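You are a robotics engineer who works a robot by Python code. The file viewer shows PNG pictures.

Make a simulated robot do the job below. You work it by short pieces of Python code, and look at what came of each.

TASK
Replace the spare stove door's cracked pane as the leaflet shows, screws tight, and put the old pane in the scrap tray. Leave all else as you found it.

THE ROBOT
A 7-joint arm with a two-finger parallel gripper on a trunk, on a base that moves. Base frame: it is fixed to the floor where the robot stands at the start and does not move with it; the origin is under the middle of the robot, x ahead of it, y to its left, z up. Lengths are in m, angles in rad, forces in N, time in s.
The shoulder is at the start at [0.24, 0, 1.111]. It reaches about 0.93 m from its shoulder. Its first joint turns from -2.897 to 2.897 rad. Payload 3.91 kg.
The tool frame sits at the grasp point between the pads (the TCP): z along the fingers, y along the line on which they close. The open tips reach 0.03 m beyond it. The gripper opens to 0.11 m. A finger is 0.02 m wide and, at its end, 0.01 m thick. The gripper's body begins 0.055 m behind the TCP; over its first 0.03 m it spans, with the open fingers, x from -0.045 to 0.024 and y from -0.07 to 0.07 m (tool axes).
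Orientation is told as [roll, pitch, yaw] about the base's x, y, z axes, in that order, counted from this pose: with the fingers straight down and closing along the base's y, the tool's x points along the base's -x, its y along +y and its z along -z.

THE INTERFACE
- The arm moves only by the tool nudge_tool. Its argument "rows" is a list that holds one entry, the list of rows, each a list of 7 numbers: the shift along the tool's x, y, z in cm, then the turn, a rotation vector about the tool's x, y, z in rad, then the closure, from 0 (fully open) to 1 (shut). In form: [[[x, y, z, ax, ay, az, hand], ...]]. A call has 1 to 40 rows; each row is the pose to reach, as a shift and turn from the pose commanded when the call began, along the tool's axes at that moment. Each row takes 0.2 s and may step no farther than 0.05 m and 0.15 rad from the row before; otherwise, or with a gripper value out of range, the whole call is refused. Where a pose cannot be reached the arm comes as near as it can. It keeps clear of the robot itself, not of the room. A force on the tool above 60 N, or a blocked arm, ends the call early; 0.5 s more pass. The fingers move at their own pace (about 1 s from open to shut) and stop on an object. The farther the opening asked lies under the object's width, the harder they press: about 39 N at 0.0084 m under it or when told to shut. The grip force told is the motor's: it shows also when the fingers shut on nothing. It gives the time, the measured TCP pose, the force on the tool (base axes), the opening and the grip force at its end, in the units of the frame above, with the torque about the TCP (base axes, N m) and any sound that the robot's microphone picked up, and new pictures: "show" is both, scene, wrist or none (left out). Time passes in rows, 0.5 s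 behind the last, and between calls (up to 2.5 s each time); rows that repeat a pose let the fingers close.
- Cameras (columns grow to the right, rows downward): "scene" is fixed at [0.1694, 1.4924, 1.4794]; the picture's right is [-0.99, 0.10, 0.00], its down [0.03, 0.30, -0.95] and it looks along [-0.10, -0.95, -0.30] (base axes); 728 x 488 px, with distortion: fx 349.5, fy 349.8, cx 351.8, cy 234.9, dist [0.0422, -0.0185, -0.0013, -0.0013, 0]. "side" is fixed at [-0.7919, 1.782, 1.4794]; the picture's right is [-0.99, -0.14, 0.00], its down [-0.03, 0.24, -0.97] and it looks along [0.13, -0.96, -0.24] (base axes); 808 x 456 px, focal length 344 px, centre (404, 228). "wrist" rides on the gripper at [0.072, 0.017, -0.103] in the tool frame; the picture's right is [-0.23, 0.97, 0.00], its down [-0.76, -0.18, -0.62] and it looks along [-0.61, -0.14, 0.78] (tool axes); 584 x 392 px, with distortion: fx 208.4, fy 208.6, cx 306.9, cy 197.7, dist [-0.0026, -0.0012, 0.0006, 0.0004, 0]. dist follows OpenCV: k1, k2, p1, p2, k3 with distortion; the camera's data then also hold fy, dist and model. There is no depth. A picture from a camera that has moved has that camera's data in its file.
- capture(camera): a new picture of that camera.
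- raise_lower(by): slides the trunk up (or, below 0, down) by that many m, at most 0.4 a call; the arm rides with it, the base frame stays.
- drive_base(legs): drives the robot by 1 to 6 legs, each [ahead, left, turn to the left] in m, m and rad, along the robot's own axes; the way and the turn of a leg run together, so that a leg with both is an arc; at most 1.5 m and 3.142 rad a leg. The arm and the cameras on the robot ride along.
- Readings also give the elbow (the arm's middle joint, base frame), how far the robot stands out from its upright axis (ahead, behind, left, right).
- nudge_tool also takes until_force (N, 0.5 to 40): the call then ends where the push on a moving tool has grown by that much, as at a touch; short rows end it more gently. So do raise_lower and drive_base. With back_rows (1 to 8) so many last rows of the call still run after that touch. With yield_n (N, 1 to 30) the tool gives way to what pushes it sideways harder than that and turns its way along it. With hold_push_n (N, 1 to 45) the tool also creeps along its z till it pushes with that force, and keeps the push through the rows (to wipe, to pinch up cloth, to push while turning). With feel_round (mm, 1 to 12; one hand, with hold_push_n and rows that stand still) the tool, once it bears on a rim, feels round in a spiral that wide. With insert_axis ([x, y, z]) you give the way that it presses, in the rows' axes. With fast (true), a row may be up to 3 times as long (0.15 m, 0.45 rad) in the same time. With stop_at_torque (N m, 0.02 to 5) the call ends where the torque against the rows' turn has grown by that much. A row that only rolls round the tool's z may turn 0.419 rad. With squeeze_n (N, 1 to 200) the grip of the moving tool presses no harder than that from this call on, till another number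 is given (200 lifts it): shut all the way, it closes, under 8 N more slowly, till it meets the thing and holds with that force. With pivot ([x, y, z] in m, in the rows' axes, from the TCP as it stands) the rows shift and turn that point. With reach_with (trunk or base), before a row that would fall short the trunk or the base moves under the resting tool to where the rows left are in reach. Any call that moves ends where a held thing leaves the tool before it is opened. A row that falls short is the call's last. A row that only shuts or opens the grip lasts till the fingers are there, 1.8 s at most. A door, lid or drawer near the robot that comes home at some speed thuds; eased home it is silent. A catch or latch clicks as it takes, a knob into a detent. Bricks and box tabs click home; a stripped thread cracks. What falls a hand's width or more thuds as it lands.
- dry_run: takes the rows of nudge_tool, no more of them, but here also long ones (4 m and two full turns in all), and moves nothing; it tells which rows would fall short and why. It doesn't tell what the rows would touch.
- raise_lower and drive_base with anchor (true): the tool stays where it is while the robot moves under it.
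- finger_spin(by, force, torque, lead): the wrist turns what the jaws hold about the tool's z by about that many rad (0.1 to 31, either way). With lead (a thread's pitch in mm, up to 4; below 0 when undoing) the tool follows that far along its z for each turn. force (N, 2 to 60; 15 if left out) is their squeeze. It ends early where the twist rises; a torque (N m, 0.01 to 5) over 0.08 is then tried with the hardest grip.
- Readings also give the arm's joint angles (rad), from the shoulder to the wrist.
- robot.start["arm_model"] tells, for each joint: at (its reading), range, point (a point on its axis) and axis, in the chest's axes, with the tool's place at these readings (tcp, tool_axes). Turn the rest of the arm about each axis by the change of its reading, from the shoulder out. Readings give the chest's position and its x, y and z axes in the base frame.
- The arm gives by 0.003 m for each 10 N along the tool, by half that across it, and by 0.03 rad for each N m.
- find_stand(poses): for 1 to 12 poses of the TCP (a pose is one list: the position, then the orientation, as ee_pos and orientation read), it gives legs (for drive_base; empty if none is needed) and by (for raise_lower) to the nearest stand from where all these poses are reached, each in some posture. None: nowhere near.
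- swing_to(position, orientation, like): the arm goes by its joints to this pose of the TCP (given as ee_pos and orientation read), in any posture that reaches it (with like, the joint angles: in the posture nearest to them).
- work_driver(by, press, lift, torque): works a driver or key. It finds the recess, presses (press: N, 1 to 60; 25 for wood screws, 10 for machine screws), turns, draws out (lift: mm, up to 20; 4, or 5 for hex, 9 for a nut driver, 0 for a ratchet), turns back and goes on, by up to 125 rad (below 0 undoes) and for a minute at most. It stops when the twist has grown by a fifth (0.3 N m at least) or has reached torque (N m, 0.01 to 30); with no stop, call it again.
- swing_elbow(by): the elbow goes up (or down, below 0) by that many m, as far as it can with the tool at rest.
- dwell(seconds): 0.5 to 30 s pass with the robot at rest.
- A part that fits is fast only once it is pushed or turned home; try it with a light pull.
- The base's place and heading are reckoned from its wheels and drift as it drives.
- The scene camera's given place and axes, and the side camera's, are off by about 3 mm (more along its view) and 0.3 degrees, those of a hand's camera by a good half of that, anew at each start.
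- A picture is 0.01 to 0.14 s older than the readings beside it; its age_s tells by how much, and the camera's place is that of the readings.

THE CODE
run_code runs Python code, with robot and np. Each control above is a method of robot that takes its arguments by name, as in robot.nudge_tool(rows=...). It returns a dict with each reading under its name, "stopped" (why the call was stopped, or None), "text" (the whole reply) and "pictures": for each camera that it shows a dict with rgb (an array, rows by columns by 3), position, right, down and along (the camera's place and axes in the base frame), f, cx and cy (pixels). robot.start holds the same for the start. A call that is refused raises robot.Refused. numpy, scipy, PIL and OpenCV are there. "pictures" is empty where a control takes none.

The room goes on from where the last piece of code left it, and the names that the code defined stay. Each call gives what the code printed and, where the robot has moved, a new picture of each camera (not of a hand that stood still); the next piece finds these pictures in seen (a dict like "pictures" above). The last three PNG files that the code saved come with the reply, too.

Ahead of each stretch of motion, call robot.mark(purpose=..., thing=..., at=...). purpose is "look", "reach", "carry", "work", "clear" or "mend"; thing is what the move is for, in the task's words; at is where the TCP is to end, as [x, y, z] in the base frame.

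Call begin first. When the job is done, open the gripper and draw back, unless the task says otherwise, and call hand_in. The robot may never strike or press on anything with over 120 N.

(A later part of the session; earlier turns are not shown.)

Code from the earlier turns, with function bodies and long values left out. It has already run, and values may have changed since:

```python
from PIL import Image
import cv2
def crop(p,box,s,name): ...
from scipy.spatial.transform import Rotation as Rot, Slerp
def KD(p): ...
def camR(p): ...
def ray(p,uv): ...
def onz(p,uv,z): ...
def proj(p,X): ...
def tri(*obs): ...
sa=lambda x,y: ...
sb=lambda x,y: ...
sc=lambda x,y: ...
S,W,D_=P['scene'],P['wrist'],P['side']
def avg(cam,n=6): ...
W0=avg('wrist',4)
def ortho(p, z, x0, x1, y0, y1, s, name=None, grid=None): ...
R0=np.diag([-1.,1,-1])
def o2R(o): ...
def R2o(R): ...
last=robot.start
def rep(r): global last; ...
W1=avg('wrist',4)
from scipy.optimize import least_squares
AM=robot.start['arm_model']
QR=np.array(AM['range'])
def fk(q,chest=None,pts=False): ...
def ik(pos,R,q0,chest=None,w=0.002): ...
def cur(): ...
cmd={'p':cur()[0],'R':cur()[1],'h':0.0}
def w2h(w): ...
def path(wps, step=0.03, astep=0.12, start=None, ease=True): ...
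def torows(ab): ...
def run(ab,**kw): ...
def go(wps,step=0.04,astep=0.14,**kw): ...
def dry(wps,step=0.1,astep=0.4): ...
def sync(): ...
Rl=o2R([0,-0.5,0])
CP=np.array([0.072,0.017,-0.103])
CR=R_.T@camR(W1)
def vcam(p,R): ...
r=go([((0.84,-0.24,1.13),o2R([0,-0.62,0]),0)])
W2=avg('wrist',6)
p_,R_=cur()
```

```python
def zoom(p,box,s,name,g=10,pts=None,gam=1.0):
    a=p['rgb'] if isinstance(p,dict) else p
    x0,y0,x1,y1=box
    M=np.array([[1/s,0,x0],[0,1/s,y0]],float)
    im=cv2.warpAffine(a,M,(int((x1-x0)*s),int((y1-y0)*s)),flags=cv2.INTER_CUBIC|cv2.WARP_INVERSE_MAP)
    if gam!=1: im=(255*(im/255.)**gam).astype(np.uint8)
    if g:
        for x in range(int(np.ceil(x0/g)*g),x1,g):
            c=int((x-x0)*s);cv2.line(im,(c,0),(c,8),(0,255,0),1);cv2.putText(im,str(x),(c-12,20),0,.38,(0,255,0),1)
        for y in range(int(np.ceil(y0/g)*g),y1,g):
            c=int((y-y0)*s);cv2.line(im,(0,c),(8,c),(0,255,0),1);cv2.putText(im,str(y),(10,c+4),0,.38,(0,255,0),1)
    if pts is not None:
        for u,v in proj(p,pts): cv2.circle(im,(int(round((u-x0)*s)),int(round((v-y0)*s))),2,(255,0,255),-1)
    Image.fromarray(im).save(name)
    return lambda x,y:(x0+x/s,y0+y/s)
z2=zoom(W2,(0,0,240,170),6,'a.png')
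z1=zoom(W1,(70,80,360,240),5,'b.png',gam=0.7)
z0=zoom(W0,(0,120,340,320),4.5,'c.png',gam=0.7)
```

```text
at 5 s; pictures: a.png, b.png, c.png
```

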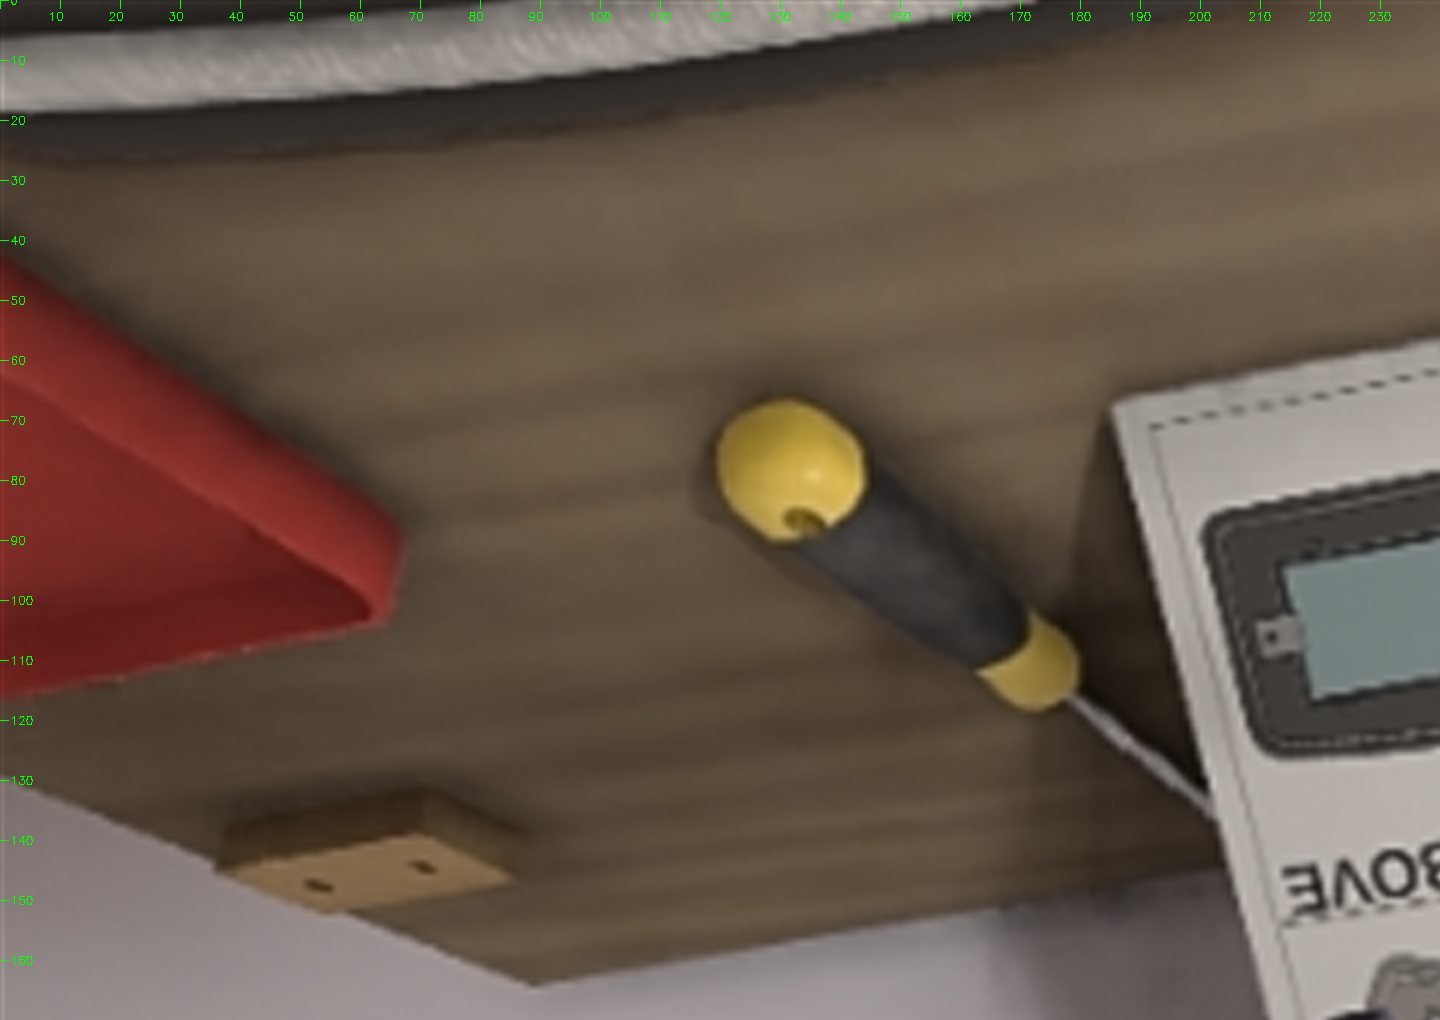

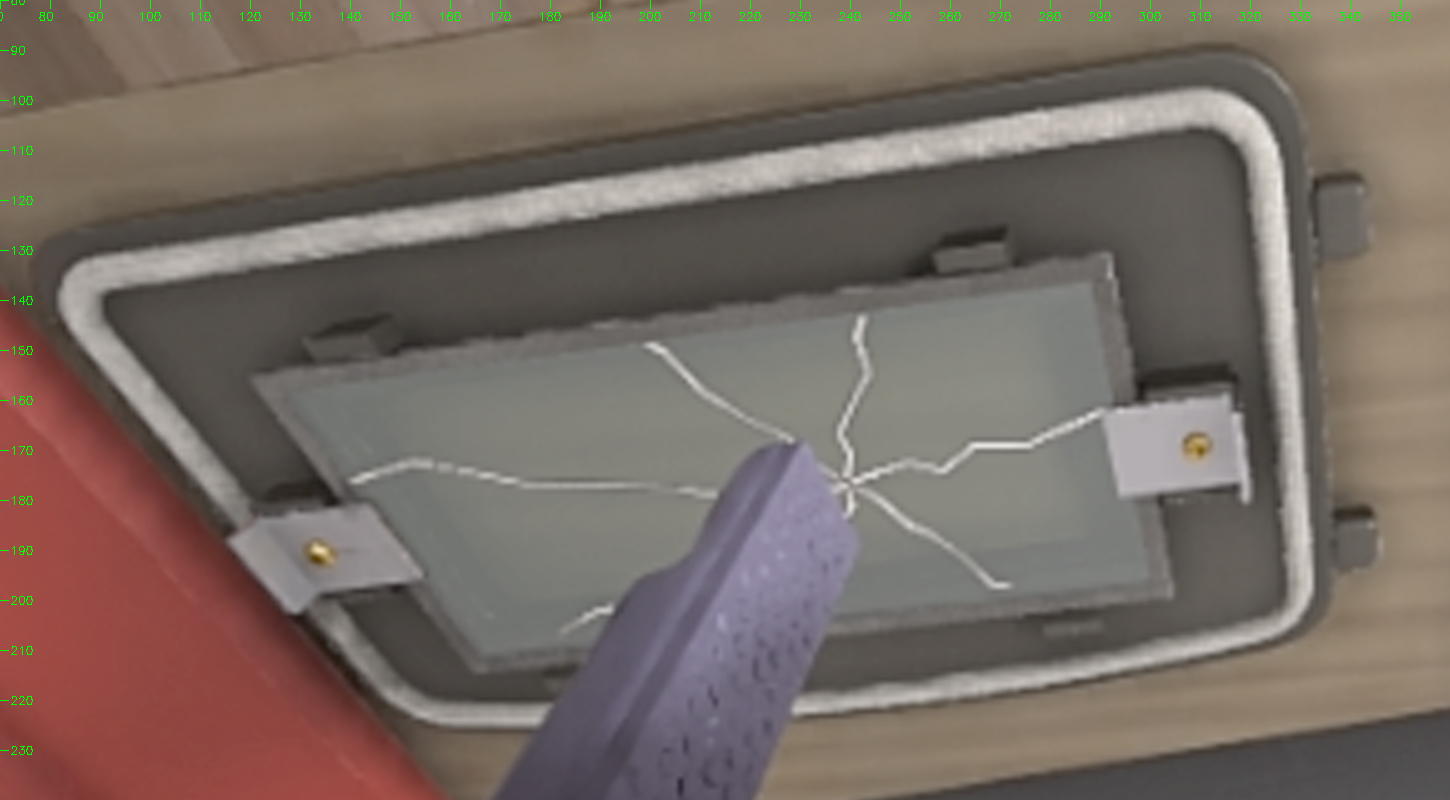

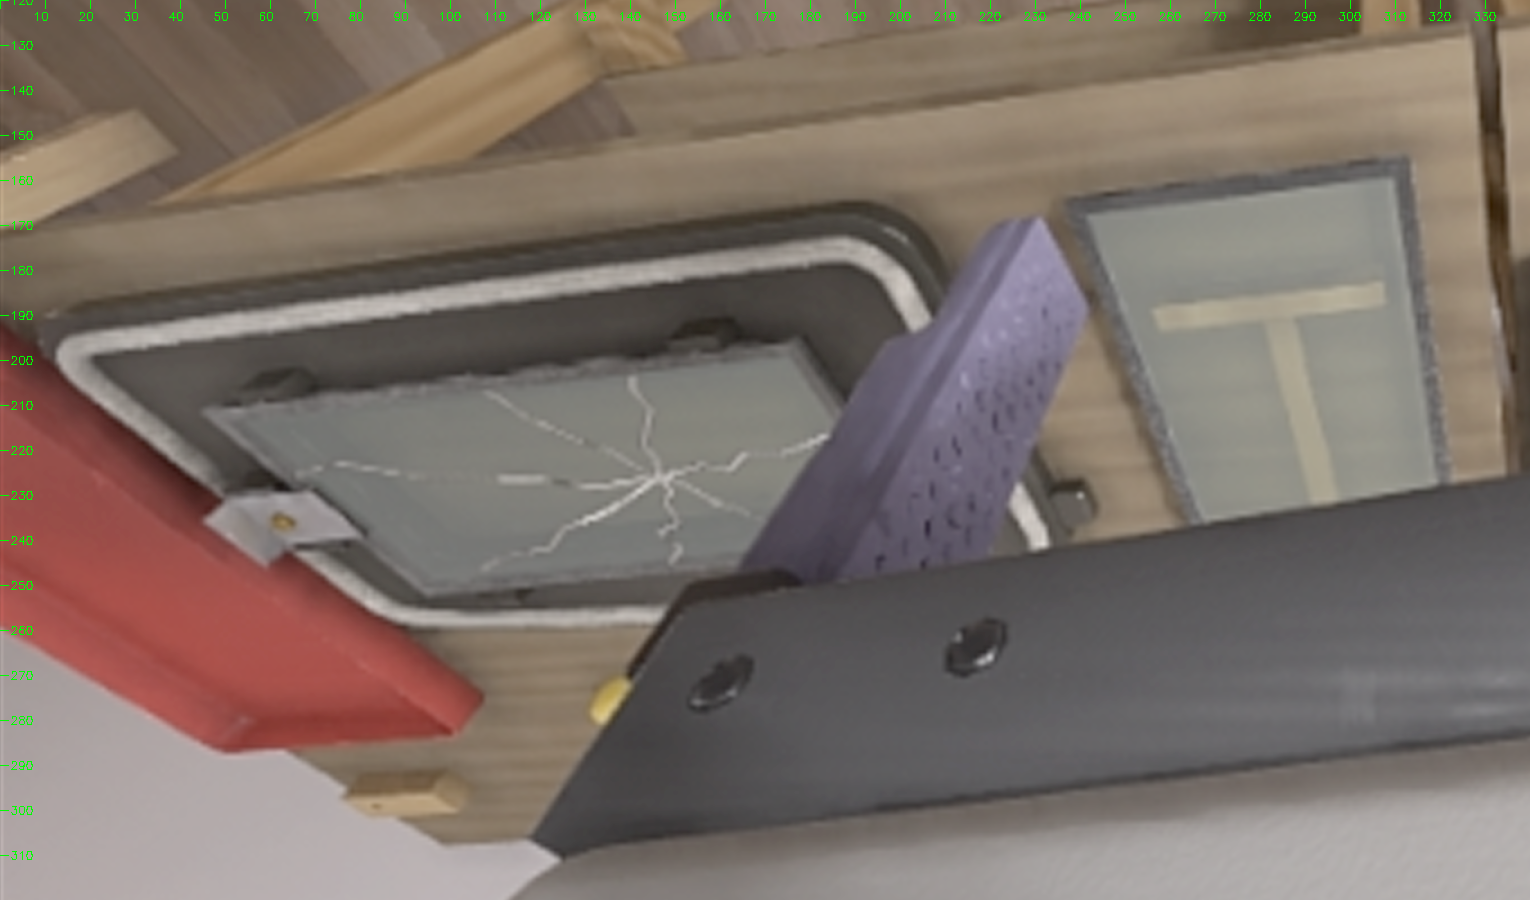

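```python
print('screwR',tri((W0,z0(282,521)),(W1,z1(319,552))))
print('pane nr',tri((W0,z0(201,409)),(W1,z1(249,374))))
print('pane nl',tri((W0,z0(800,339)),(W1,z1(1112,254))))
print('pane fr',tri((W0,z0(424,598)),(W1,z1(477,673))))
print('crack',tri((W0,z0(660,477)),(W1,z1(848,484))))
print('tabtop1',tri((W0,z0(205,520)),(W1,z1(229,540))))
print('tabtop2',tri((W0,z0(268,565)),(W1,z1(294,615))))
print('clip c1',tri((W0,z0(313,490)),(W1,z1(368,502))))
print('clip c2',tri((W0,z0(367,535)),(W1,z1(423,578))))
print('bench far corner',tri((W0,z0(442,845)),(W2,z2(533,987))))
print('tray corner',tri((W0,z0(455,735)),(W2,z2(385,626))))
print('block corner',tri((W0,z0(341,797)),(W2,z2(213,868))))
print('block corner2',tri((W0,z0(450,815)),(W2,z2(513,880))))
print('ball',tri((W0,z0(612,702)),(W2,z2(790,470))),tri((S,sa(746,392)),(W2,z2(790,470))))
for z in (0.85,0.86,0.87,0.88): print(z,[onz(W2,z2(*a),z) for a in [(790,470),(1035,668),(1070,700),(1215,810)]])
zz=zoom(W1,(340,10,584,240),4,'a.png',gam=0.7)
zy=zoom(W2,(380,0,584,140),6,'b.png',gam=0.7)
ortho(W2,0.87,0.8,1.15,-0.8,-0.3,2500,'c.png',0.025)
```

```text
screwR (array([ 0.7068, -0.5196,  0.888 ]), [array([0.1, 0.1]), array([-0.1, -0.1])])
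pane nr (array([ 0.6355, -0.4933,  0.8819]), [array([0.3, 0.1]), array([-0.3, -0.2])])
pane nl (array([ 0.666 , -0.1787,  0.88  ]), [array([0.1, 0.1]), array([-0.1, -0.2])])
pane fr (array([ 0.7787, -0.4989,  0.8891]), [array([0., 0.]), array([-0., -0.])])
crack (array([ 0.7281, -0.3019,  0.8834]), [array([0.2, 0.2]), array([-0.2, -0.3])])
tabtop1 (array([ 0.6883, -0.5352,  0.8999]), [array([0., 0.]), array([-0., -0.])])
tabtop2 (array([ 0.7266, -0.5408,  0.8983]), [array([0.1, 0.1]), array([-0.1, -0.1])])
clip c1 (array([ 0.6928, -0.4872,  0.8845]), [array([-0.1, -0.1]), array([0.1, 0.1])])
clip c2 (array([ 0.73  , -0.4923,  0.8838]), [array([0.1, 0.1]), array([-0.1, -0.1])])
bench far corner (array([ 1.1108, -0.8548,  0.8517]), [array([0.7, 0.1]), array([-1.2, -0.1])])
tray corner (array([ 0.924 , -0.6308,  0.8779]), [array([0.5, 0. ]), array([-1.1, -0.2])])
block corner (array([ 0.9913, -0.8148,  0.8699]), [array([ 0.4, -0. ]), array([-0.8,  0.1])])
block corner2 (array([ 1.0168, -0.7231,  0.8821]), [array([0.8, 0.1]), array([-1.6, -0.2])])
ball (array([ 0.9158, -0.4933,  0.8767]), [array([0.8, 0.4]), array([-2.1, -1. ])]) (array([ 0.9137, -0.4908,  0.8775]), [array([-0.6, -0.2]), array([-2.1, -2.1])])
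0.85 [array([ 0.9361, -0.5165,  0.85  ]), array([ 1.0196, -0.5152,  0.85  ]), array([ 1.0363, -0.5164,  0.85  ]), array([ 1.108 , -0.5124,  0.85  ])]
0.86 [array([ 0.9293, -0.5074,  0.86  ]), array([ 1.0102, -0.5061,  0.86  ]), array([ 1.0264, -0.5072,  0.86  ]), array([ 1.0958, -0.5034,  0.86  ])]
0.87 [array([ 0.9225, -0.4982,  0.87  ]), array([ 1.0008, -0.497 ,  0.87  ]), array([ 1.0165, -0.4981,  0.87  ]), array([ 1.0837, -0.4944,  0.87  ])]
0.88 [array([ 0.9157, -0.4891,  0.88  ]), array([ 0.9914, -0.4879,  0.88  ]), array([ 1.0066, -0.4889,  0.88  ]), array([ 1.0716, -0.4854,  0.88  ])]
at 5 s; pictures: a.png, b.png, c.png
```

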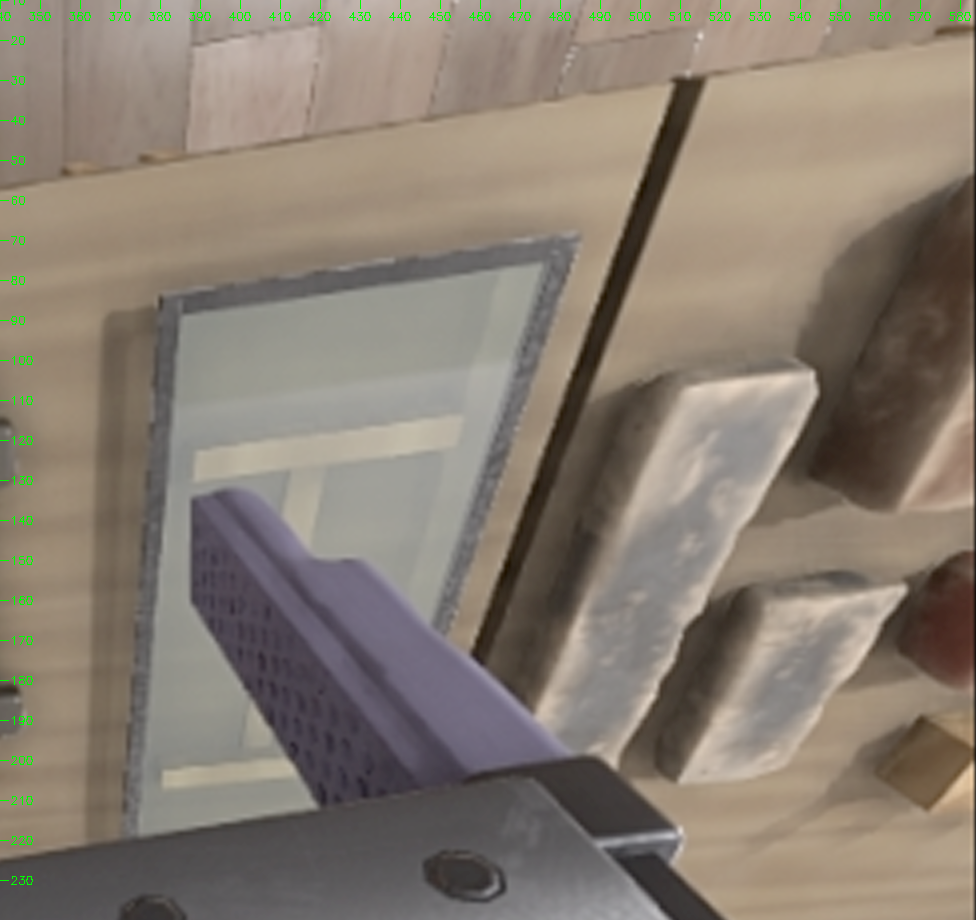

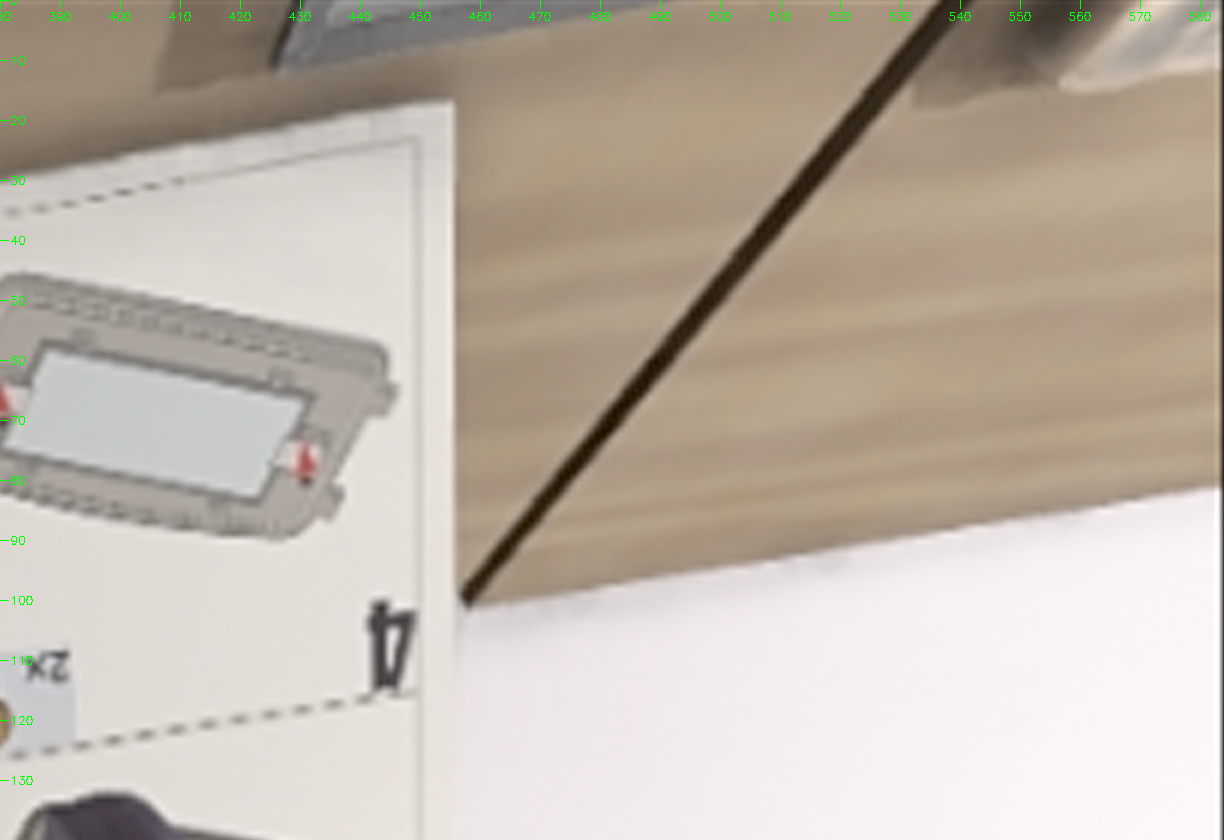

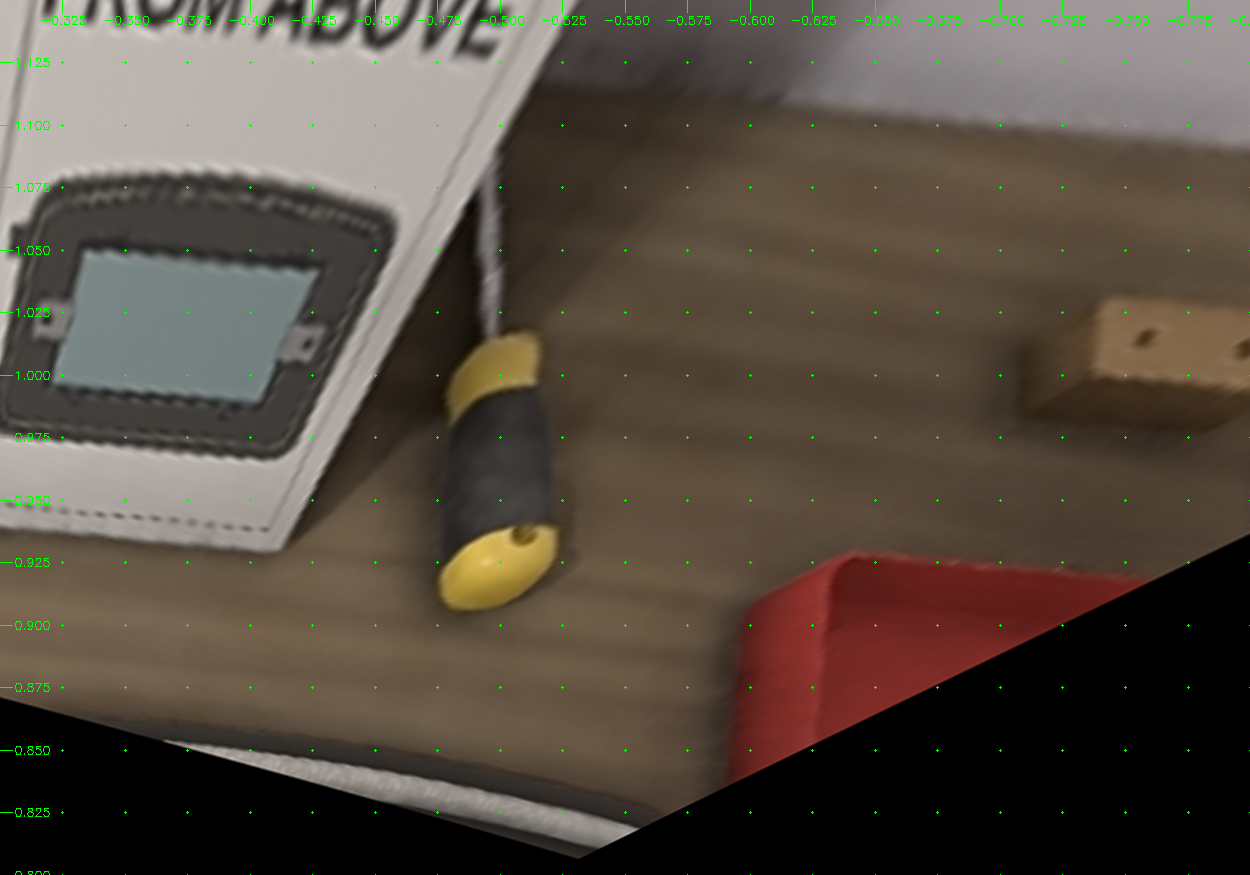

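```python
def Rz(a): return Rot.from_rotvec([0,0,a]).as_matrix()
def Ry(a): return Rot.from_rotvec([0,a,0]).as_matrix()
def Rx(a): return Rot.from_rotvec([a,0,0]).as_matrix()
def tool(tilt,az=0,roll=0): # tilt from vertical toward azimuth az, then roll about tool z
    return Rz(az)@Ry(-tilt)@R0@Rz(roll)
def smooth(s): return s*s*(3-2*s)
def fpath(fn,step=0.04,astep=0.14,ease=True):
    # fn(s)->(p,R,h); evenly resampled within row limits
    ss=np.linspace(0,1,401); Q=[fn(s) for s in ss]
    d=[max(np.linalg.norm(np.array(b[0])-a[0])/step,np.linalg.norm(Rot.from_matrix(a[1].T@b[1]).as_rotvec())/astep,1e-9) for a,b in zip(Q,Q[1:])]
    c=np.r_[0,np.cumsum(d)]
    if ease and c[-1]>2:
        n=int(np.ceil(c[-1]+1)); w=np.ones(n); w[0]=w[-1]=0.5
    else:
        n=max(1,int(np.ceil(c[-1]))); w=np.ones(n)
    t=np.cumsum(w)/w.sum()*c[-1]
    return [tuple([np.array(q[0],float),q[1],q[2]]) for q in (fn(np.interp(x,c,ss)) for x in t)]
def dryab(ab):
    r=robot.dry_run(rows=[torows(ab)]); print(len(ab),'rows:',r['text'])
def simq(ab,q=None,chest=None,every=4):
    q=np.array(last['joint angles']) if q is None else q
    for i,(p,R,h) in enumerate(ab):
        q,e=ik(p,R,q,chest)
        if i%every==0 or i==len(ab)-1: print(i,q.round(2),round(e,4),'elbow',fk(q,chest,True)[2][3].round(3))
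    return q
pA=cmd['p'].copy(); pB=np.array([0.865,-0.497,0.95])
ab=fpath(lambda s:(pA+(pB-pA)*np.array([s,s,s*s]),tool(0.62+(np.radians(59)-0.62)*s,0,np.pi*s),w2h(0.065)))
dryab(ab); simq(ab)
```

```text
24 rows: every row is in reach
0 [ 0.98  1.77 -1.18  2.02 -1.78  1.53 -2.01] 0.0 elbow [ 0.542 -0.543  1.194]
4 [ 1.07  1.66 -1.15  2.07 -1.88  1.51 -1.55] 0.0 elbow [ 0.518 -0.569  1.158]
8 [ 1.15  1.51 -1.13  2.11 -2.01  1.49 -1.11] 0.0 elbow [ 0.493 -0.588  1.105]
12 [ 1.23  1.32 -1.12  2.13 -2.15  1.47 -0.71] 0.0 elbow [ 0.467 -0.592  1.037]
16 [ 1.29  1.09 -1.1   2.13 -2.3   1.41 -0.37] 0.0 elbow [ 0.438 -0.576  0.959]
20 [ 1.35  0.83 -1.07  2.09 -2.42  1.32 -0.08] 0.0 elbow [ 0.41  -0.535  0.883]
23 [ 1.37  0.68 -1.02  2.04 -2.45  1.24  0.08] 0.0 elbow [ 0.396 -0.501  0.844]
at 5 s; pictures: scene, wrist, side
```

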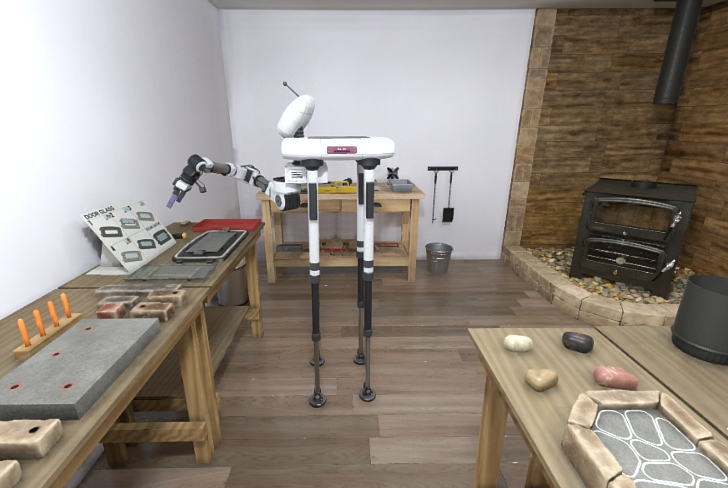

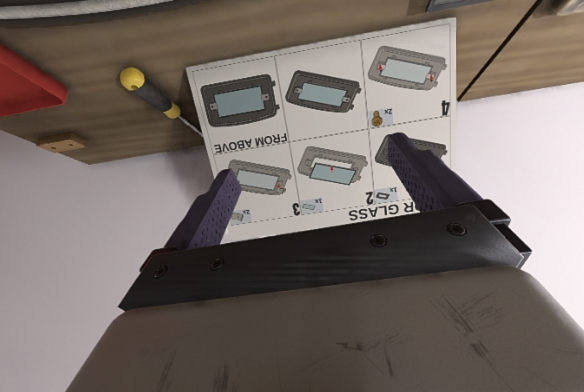

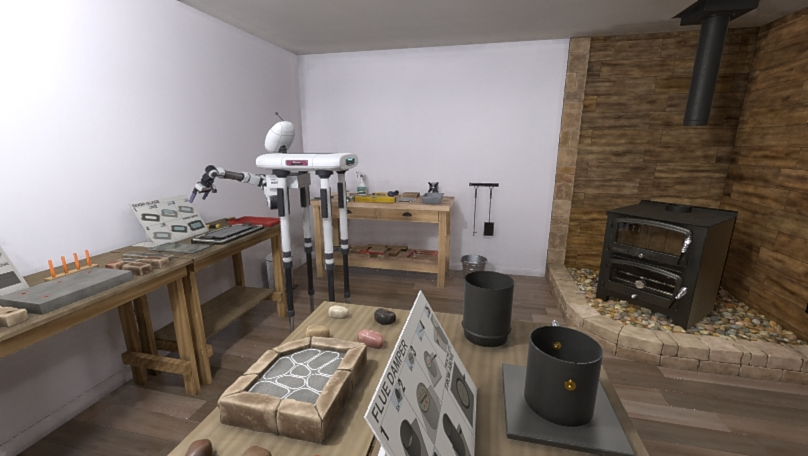

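```python
robot.mark(purpose='reach',thing='screwdriver',at=pB.tolist())
r=run(ab)
W3=avg('wrist',6); S3=avg('scene',4)
z3=zoom(W3,(0,0,584,260),2.7,'a.png',g=20)
zoom(S3,(130,140,330,290),6,'b.png')
```

```text
t 10.0 stop None pos [0.8627, -0.4975, 0.9498] ori [-0.004, 1.029, 3.138] F [0.2, 0.1, 0.4] T [-0.02, -0.02, 0.0] w 0.0647 gf 0.0 
 q [1.382, 0.691, -1.04, 2.037, -2.445, 1.234, 0.087] elbow [0.394, -0.504, 0.8445]
  | joints allow a turn about the tool's z of: [3.316, -4.712]
  err mm [-2.3 -0.5 -0.2] rot [ 0.002  0.001 -0.   ]
at 10 s; pictures: scene, wrist, side, a.png, b.png
```

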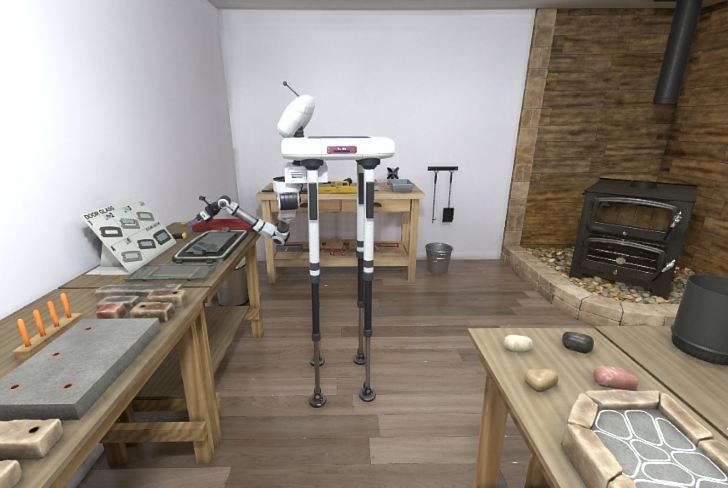

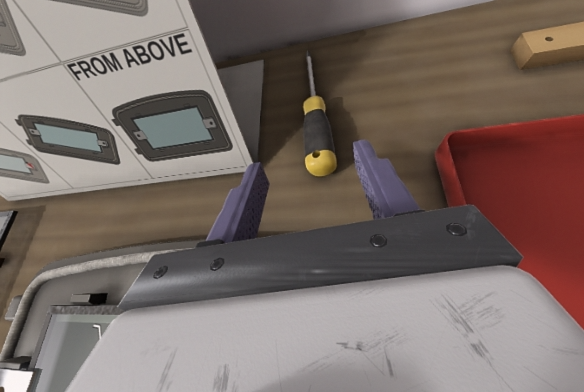

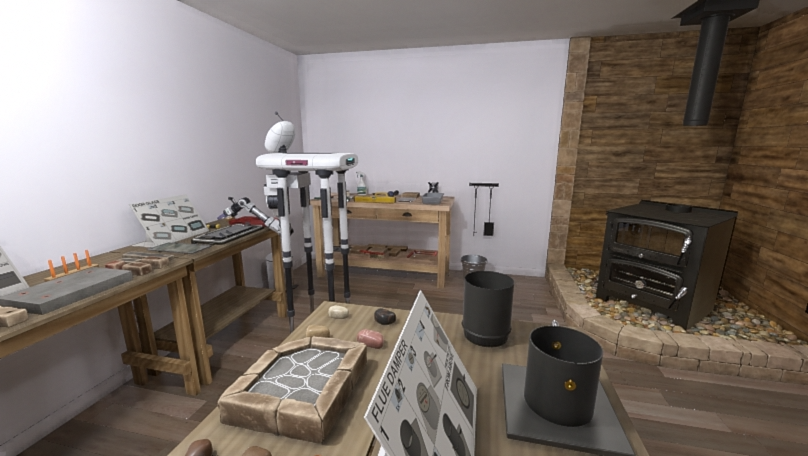

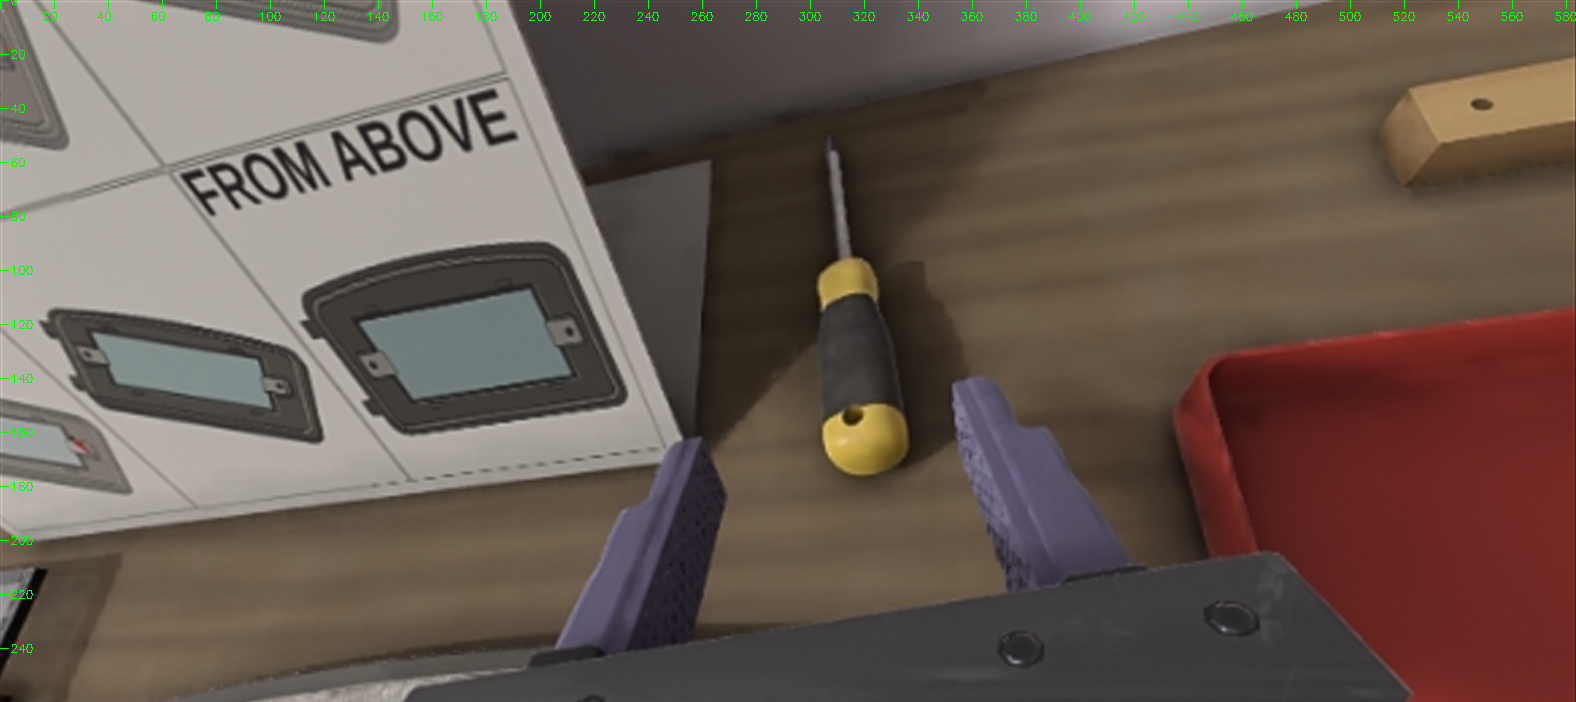

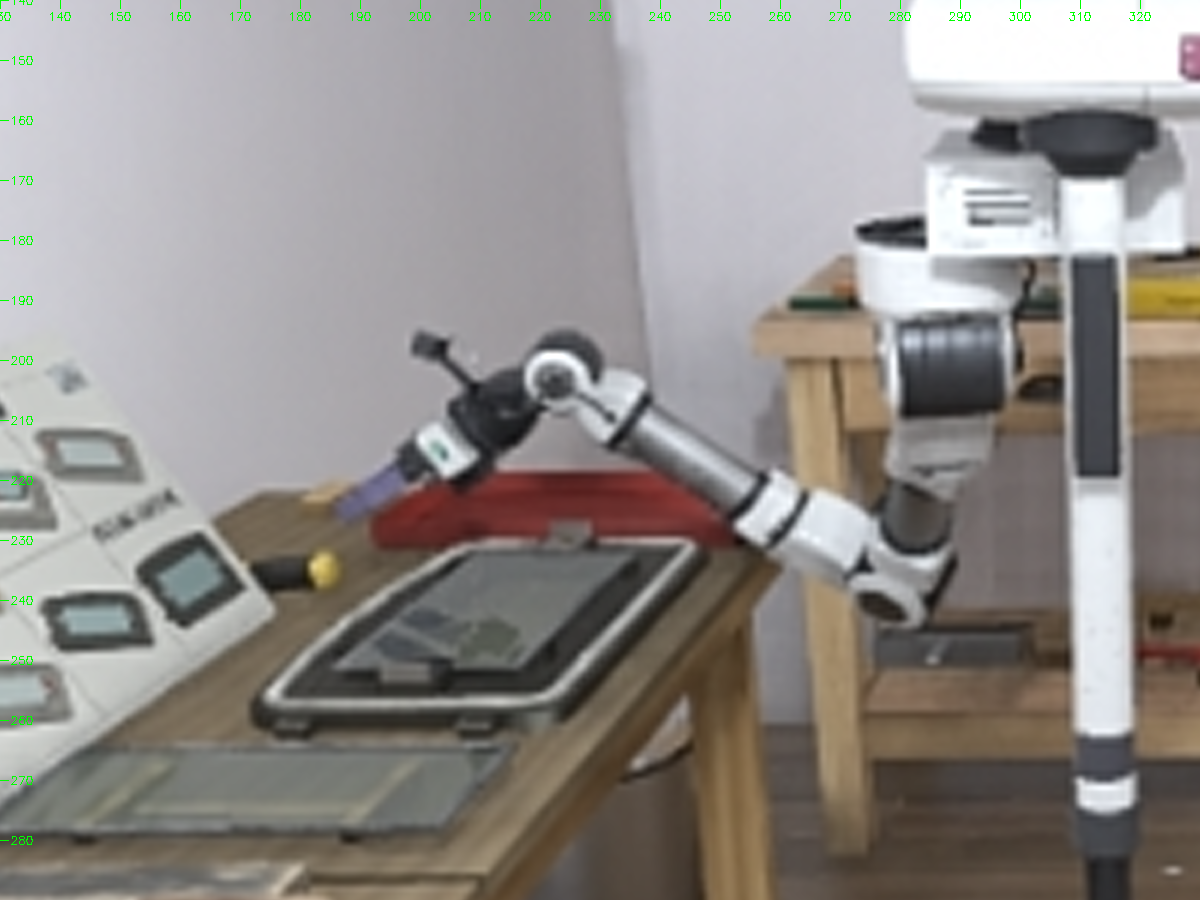

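```python
z3=zoom(W3,(230,40,400,200),7,'a.png',gam=0.75)
z3b=zoom(W3,(0,230,170,392),7,'b.png',gam=0.75)
z3c=zoom(W3,(480,0,584,90),8,'c.png',gam=0.75)
```

```text
at 10 s; pictures: a.png, b.png, c.png
```

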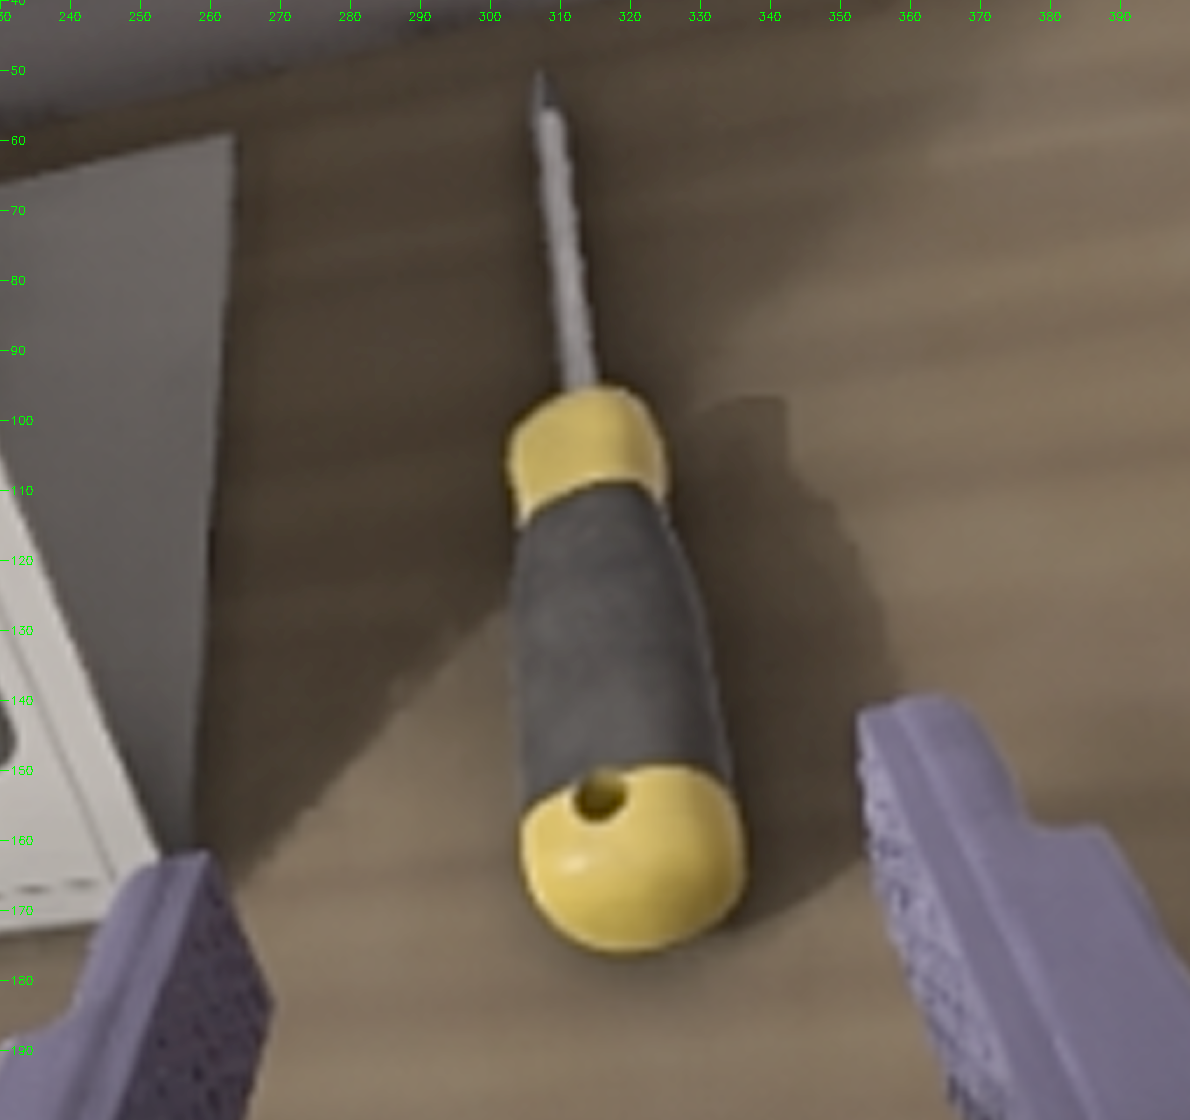

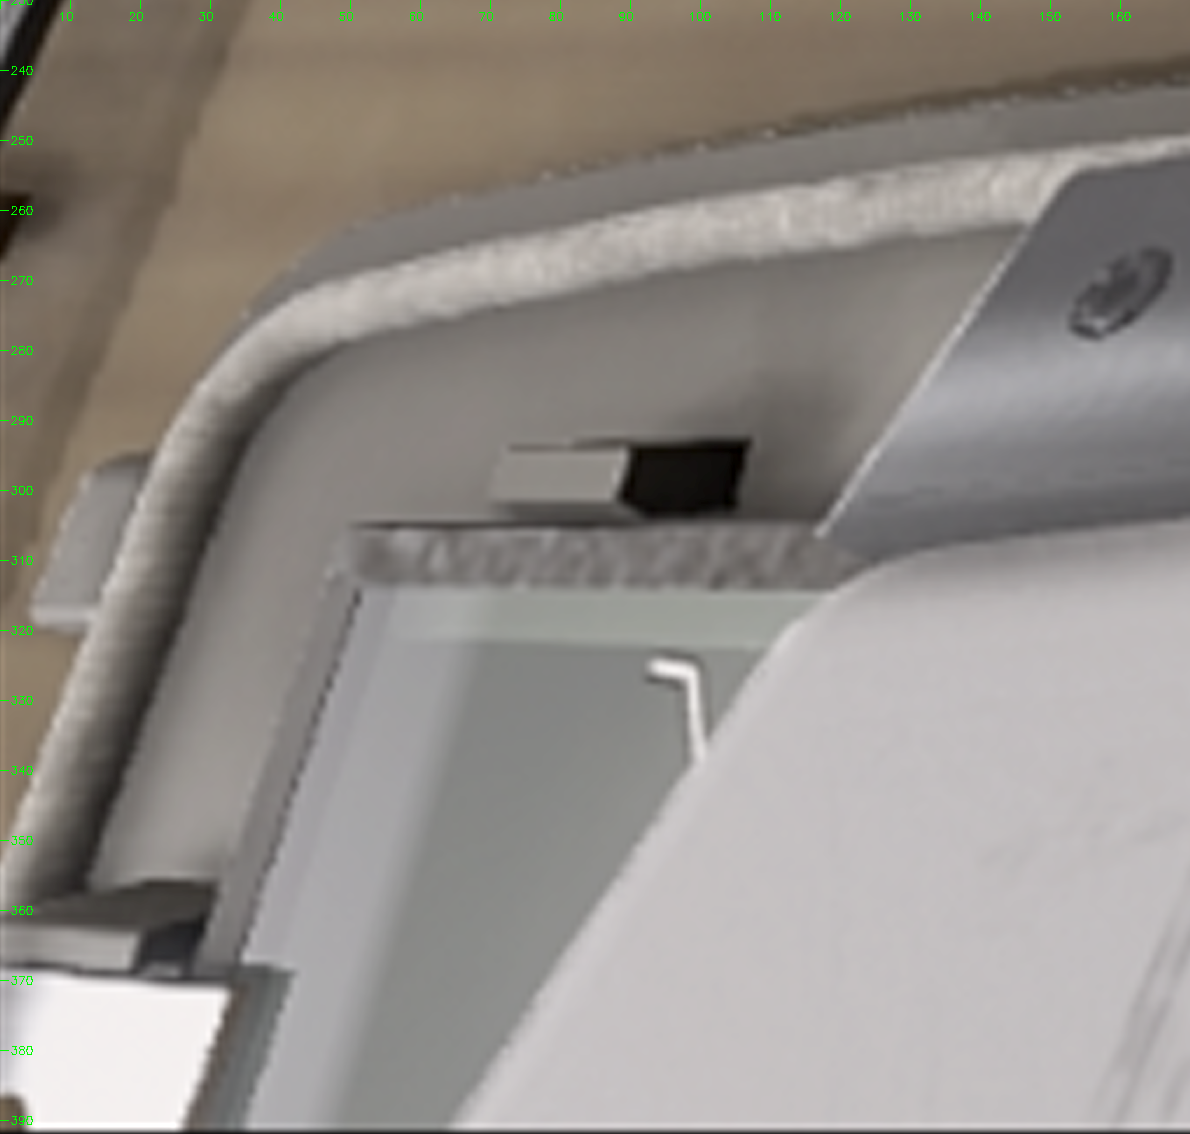

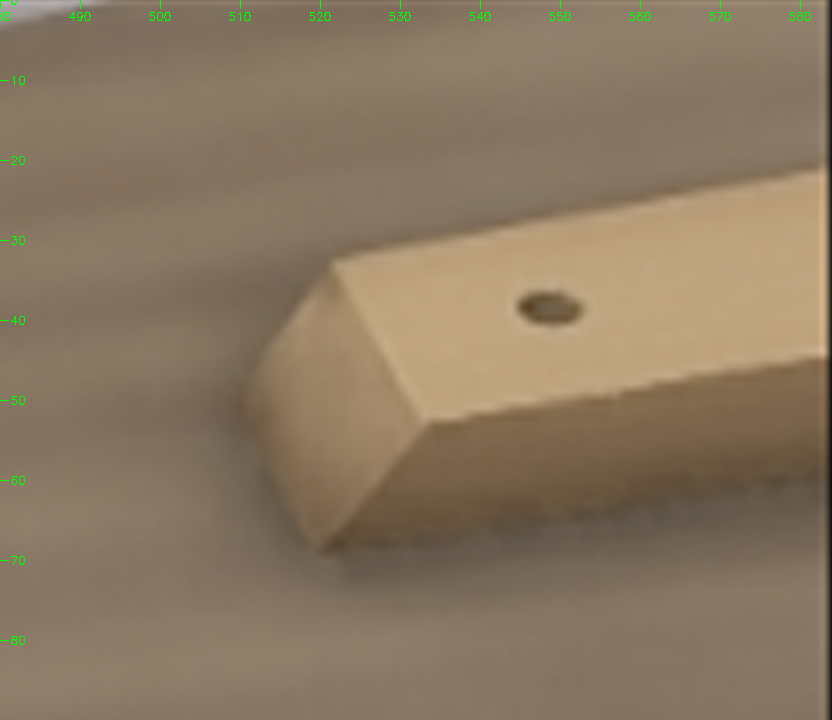

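```python
print('hang hole',tri((W2,z2(803,521)),(W3,z3(600,796))))
print('leaf br',tri((W2,z2(1112,404)),(W3,(253.5,171.0))))
print('hole1',tri((W2,z2(423,868)),(W3,z3c(549,308))))
print('blk far',tri((W2,z2(515,880)),(W3,z3c(333,262))))
print('blk near',tri((W2,z2(420,832)),(W3,z3c(425,423))))
print('blk near bot',tri((W2,z2(428,786)),(W3,z3c(318,552))))
print('pane fl',tri((W1,z1(1174,597)),(W3,z3b(345,526))))
print('clipL far in',tri((W1,z1(1120,496)),(W3,z3b(233,987))))
print('lug top',tri((W1,z1(1043,638)),(W3,z3b(630,447))))
print('newpane far r',tri((W2,zy(277,72)),(W3,(17,210.5))))
for z in (0.865,0.87,0.875): print(z,[onz(W3,z3(*a),z) for a in [(540,70),(581,385),(508,465),(667,465),(520,850),(745,850),(635,950)]])
o,d=ray(W3,z3b(752,440)); 
for z in (0.86,0.865,0.87): print(onz(W3,z3b(752,440),z))
p_,R_=cur(); print(R_.T@(W3['position']-p_), Rot.from_matrix(R_.T@camR(W3)@CR.T).as_rotvec())
pf,Rf=fk(last['joint angles']); print(pf-p_)
```

```text
hang hole (array([ 0.9293, -0.5005,  0.8795]), [array([0.1, 0.1]), array([0.1, 0.2])])
leaf br (array([ 0.9402, -0.4208,  0.8548]), [array([-0.1, -0.2]), array([-0.1, -0.2])])
hole1 (array([ 1.0184, -0.7649,  0.8663]), [array([-0.1, -0.1]), array([ 0.1, -0.2])])
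blk far (array([ 1.0317, -0.7422,  0.8697]), [array([0. , 0.1]), array([-0. ,  0.1])])
blk near (array([ 1.0038, -0.7432,  0.8661]), [array([0.1, 0.1]), array([-0. ,  0.2])])
blk near bot (array([ 1.0015, -0.7404,  0.8497]), [array([0.1, 0.1]), array([-0. ,  0.2])])
pane fl (array([ 0.8172, -0.1938,  0.8769]), [array([0., 0.]), array([0., 0.])])
clipL far in (array([ 0.7601, -0.2019,  0.8801]), [array([-0. , -0.1]), array([-0.1, -0.1])])
lug top (array([ 0.8226, -0.2536,  0.8821]), [array([0.1, 0.1]), array([0.2, 0.2])])
newpane far r (array([ 0.9526, -0.0569,  0.8648]), [array([ 0. , -0.6]), array([-0.3, -0.4])])
0.865 [array([ 1.1061, -0.51  ,  0.865 ]), array([ 1.0232, -0.5074,  0.865 ]), array([ 1.0093, -0.4924,  0.865 ]), array([ 1.0007, -0.5196,  0.865 ]), array([ 0.9321, -0.4856,  0.865 ]), array([ 0.924 , -0.5201,  0.865 ]), array([ 0.9109, -0.5011,  0.865 ])]
0.87 [array([ 1.0987, -0.5101,  0.87  ]), array([ 1.0179, -0.5076,  0.87  ]), array([ 1.0043, -0.4929,  0.87  ]), array([ 0.996 , -0.5195,  0.87  ]), array([ 0.9291, -0.4863,  0.87  ]), array([ 0.9212, -0.5199,  0.87  ]), array([ 0.9085, -0.5014,  0.87  ])]
0.875 [array([ 1.0914, -0.5102,  0.875 ]), array([ 1.0126, -0.5078,  0.875 ]), array([ 0.9994, -0.4935,  0.875 ]), array([ 0.9913, -0.5194,  0.875 ]), array([ 0.9261, -0.487 ,  0.875 ]), array([ 0.9184, -0.5198,  0.875 ]), array([ 0.906 , -0.5017,  0.875 ])]
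[ 0.8228 -0.2459  0.86  ]
[ 0.8225 -0.2525  0.865 ]
[ 0.8222 -0.2591  0.87  ]
[ 0.0722  0.0166 -0.1026] [ 0.0001 -0.0006 -0.0001]
[ 0.001  -0.0002 -0.0009]
at 10 s; pictures: none, as the robot has not moved
```

```python
def swivel(q,dz,chest=None):
    p,R=fk(q,chest); q=np.array(q,float); zt=fk(q,chest,True)[2][3][2]+dz
    for k in np.linspace(0,1,11)[1:]:
        z=zt-dz*(1-k); q0=np.clip(q,QR[:,0]+1e-3,QR[:,1]-1e-3)
        def f(x):
            pp,Rt,pt=fk(x,chest,True); return np.r_[pp-p,0.3*Rot.from_matrix(Rt@R.T).as_rotvec(),0.05*(pt[3][2]-z),0.001*(x-q0)]
        q=least_squares(f,q0,bounds=(QR[:,0],QR[:,1])).x
    return q
# bench front edge
e=[onz(W1,uv,0.85) for uv in [zz(0,187),zz(672,78),z1(0,118),z1(540,12)]]; print(e)
ce=np.polyfit([a[1] for a in e],[a[0] for a in e],1); print(ce)
def edge(y): return np.polyval(ce,y)
def clear(q,chest=None):
    p,R,pt=fk(q,chest,True); m=9
    for a,b in [(pt[1],pt[3]),(pt[3],pt[4]),(pt[4],pt[5])]:
        for s in np.linspace(0,1,12):
            X=a+(b-a)*s; dx=max(edge(X[1])-X[0],0); dz=max(X[2]-0.88,0.75-X[2],0)
            m=min(m,np.hypot(dx,dz)-0.05)
    return m
def simq(ab,q=None,chest=None,every=4):
    q=np.array(last['joint angles']) if q is None else q; mc=9
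    for i,(p,R,h) in enumerate(ab):
        q,e=ik(p,R,q,chest); c=clear(q,chest); mc=min(mc,c)
        if (every and i%every==0) or i==len(ab)-1 or e>0.002: print(i,q.round(2),round(e,4),'elbow',fk(q,chest,True)[2][3].round(3),'clr',round(c,3))
    print('min clr',round(mc,3)); return q
# finger geometry in tool frame
p_,R_=cur()
def intool(P_,uv,axis,val,pose=None):
    o,d=ray(P_,uv); Rt=camR(P_)@CR.T; d=Rt.T@d; return CP+d*(val-CP[axis])/d[axis]
print([intool(W3,z3(*a),1,-0.0324) for a in [(207,851),(274,1003)]],intool(W3,z3(858,713),1,0.0324))
print([intool(W3,z3(*a),0,0.01) for a in [(858,713),(905,698),(965,710),(1030,822),(1100,828),(1189,975)]],intool(W3,(420,209),0,0.01))
for nm,uv in [('np nl',zz(581,233)),('np nr',zz(159,296))]: print(nm,[onz(W1,uv,z) for z in (0.865,0.87,0.875)])
print('hinge',onz(W1,z1(1368,180),0.862),onz(W1,z1(1368,250),0.862),onz(W1,z1(1382,540),0.862))
print('newpane',tri((W0,z0(1410,157)),(W1,zz(581,233))),tri((W0,z0(1064,201)),(W1,zz(159,296))))
```

```text
[array([ 0.5849, -0.0838,  0.85  ]), array([0.6064, 0.1495, 0.85  ]), array([ 0.5442, -0.5367,  0.85  ]), array([ 0.5591, -0.3392,  0.85  ])]
[0.092  0.5923]
[array([ 0.009 , -0.0324,  0.0296]), array([-0.0109, -0.0324,  0.0305])] [0.014  0.0324 0.0188]
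[array([0.01  , 0.0334, 0.0271]), array([0.01  , 0.038 , 0.0281]), array([0.01  , 0.0424, 0.0231]), array([0.01  , 0.0426, 0.0014]), array([ 0.01  ,  0.0472, -0.0016]), array([ 0.01  ,  0.0469, -0.022 ])] [ 0.01    0.0474 -0.0428]
np nl [array([0.646 , 0.1211, 0.865 ]), array([0.6446, 0.1177, 0.87  ]), array([0.6432, 0.1143, 0.875 ])]
np nr [array([ 0.6319, -0.0308,  0.865 ]), array([ 0.6307, -0.0322,  0.87  ]), array([ 0.6295, -0.0335,  0.875 ])]
hinge [ 0.668  -0.0904  0.862 ] [ 0.692  -0.0933  0.862 ] [ 0.8189 -0.103   0.862 ]
newpane (array([0.6436, 0.1158, 0.8726]), [array([0.1, 0.1]), array([-0.1, -0.2])]) (array([ 0.6306, -0.0324,  0.8709]), [array([-0., -0.]), array([0., 0.])])
at 10 s; pictures: none, as the robot has not moved
```

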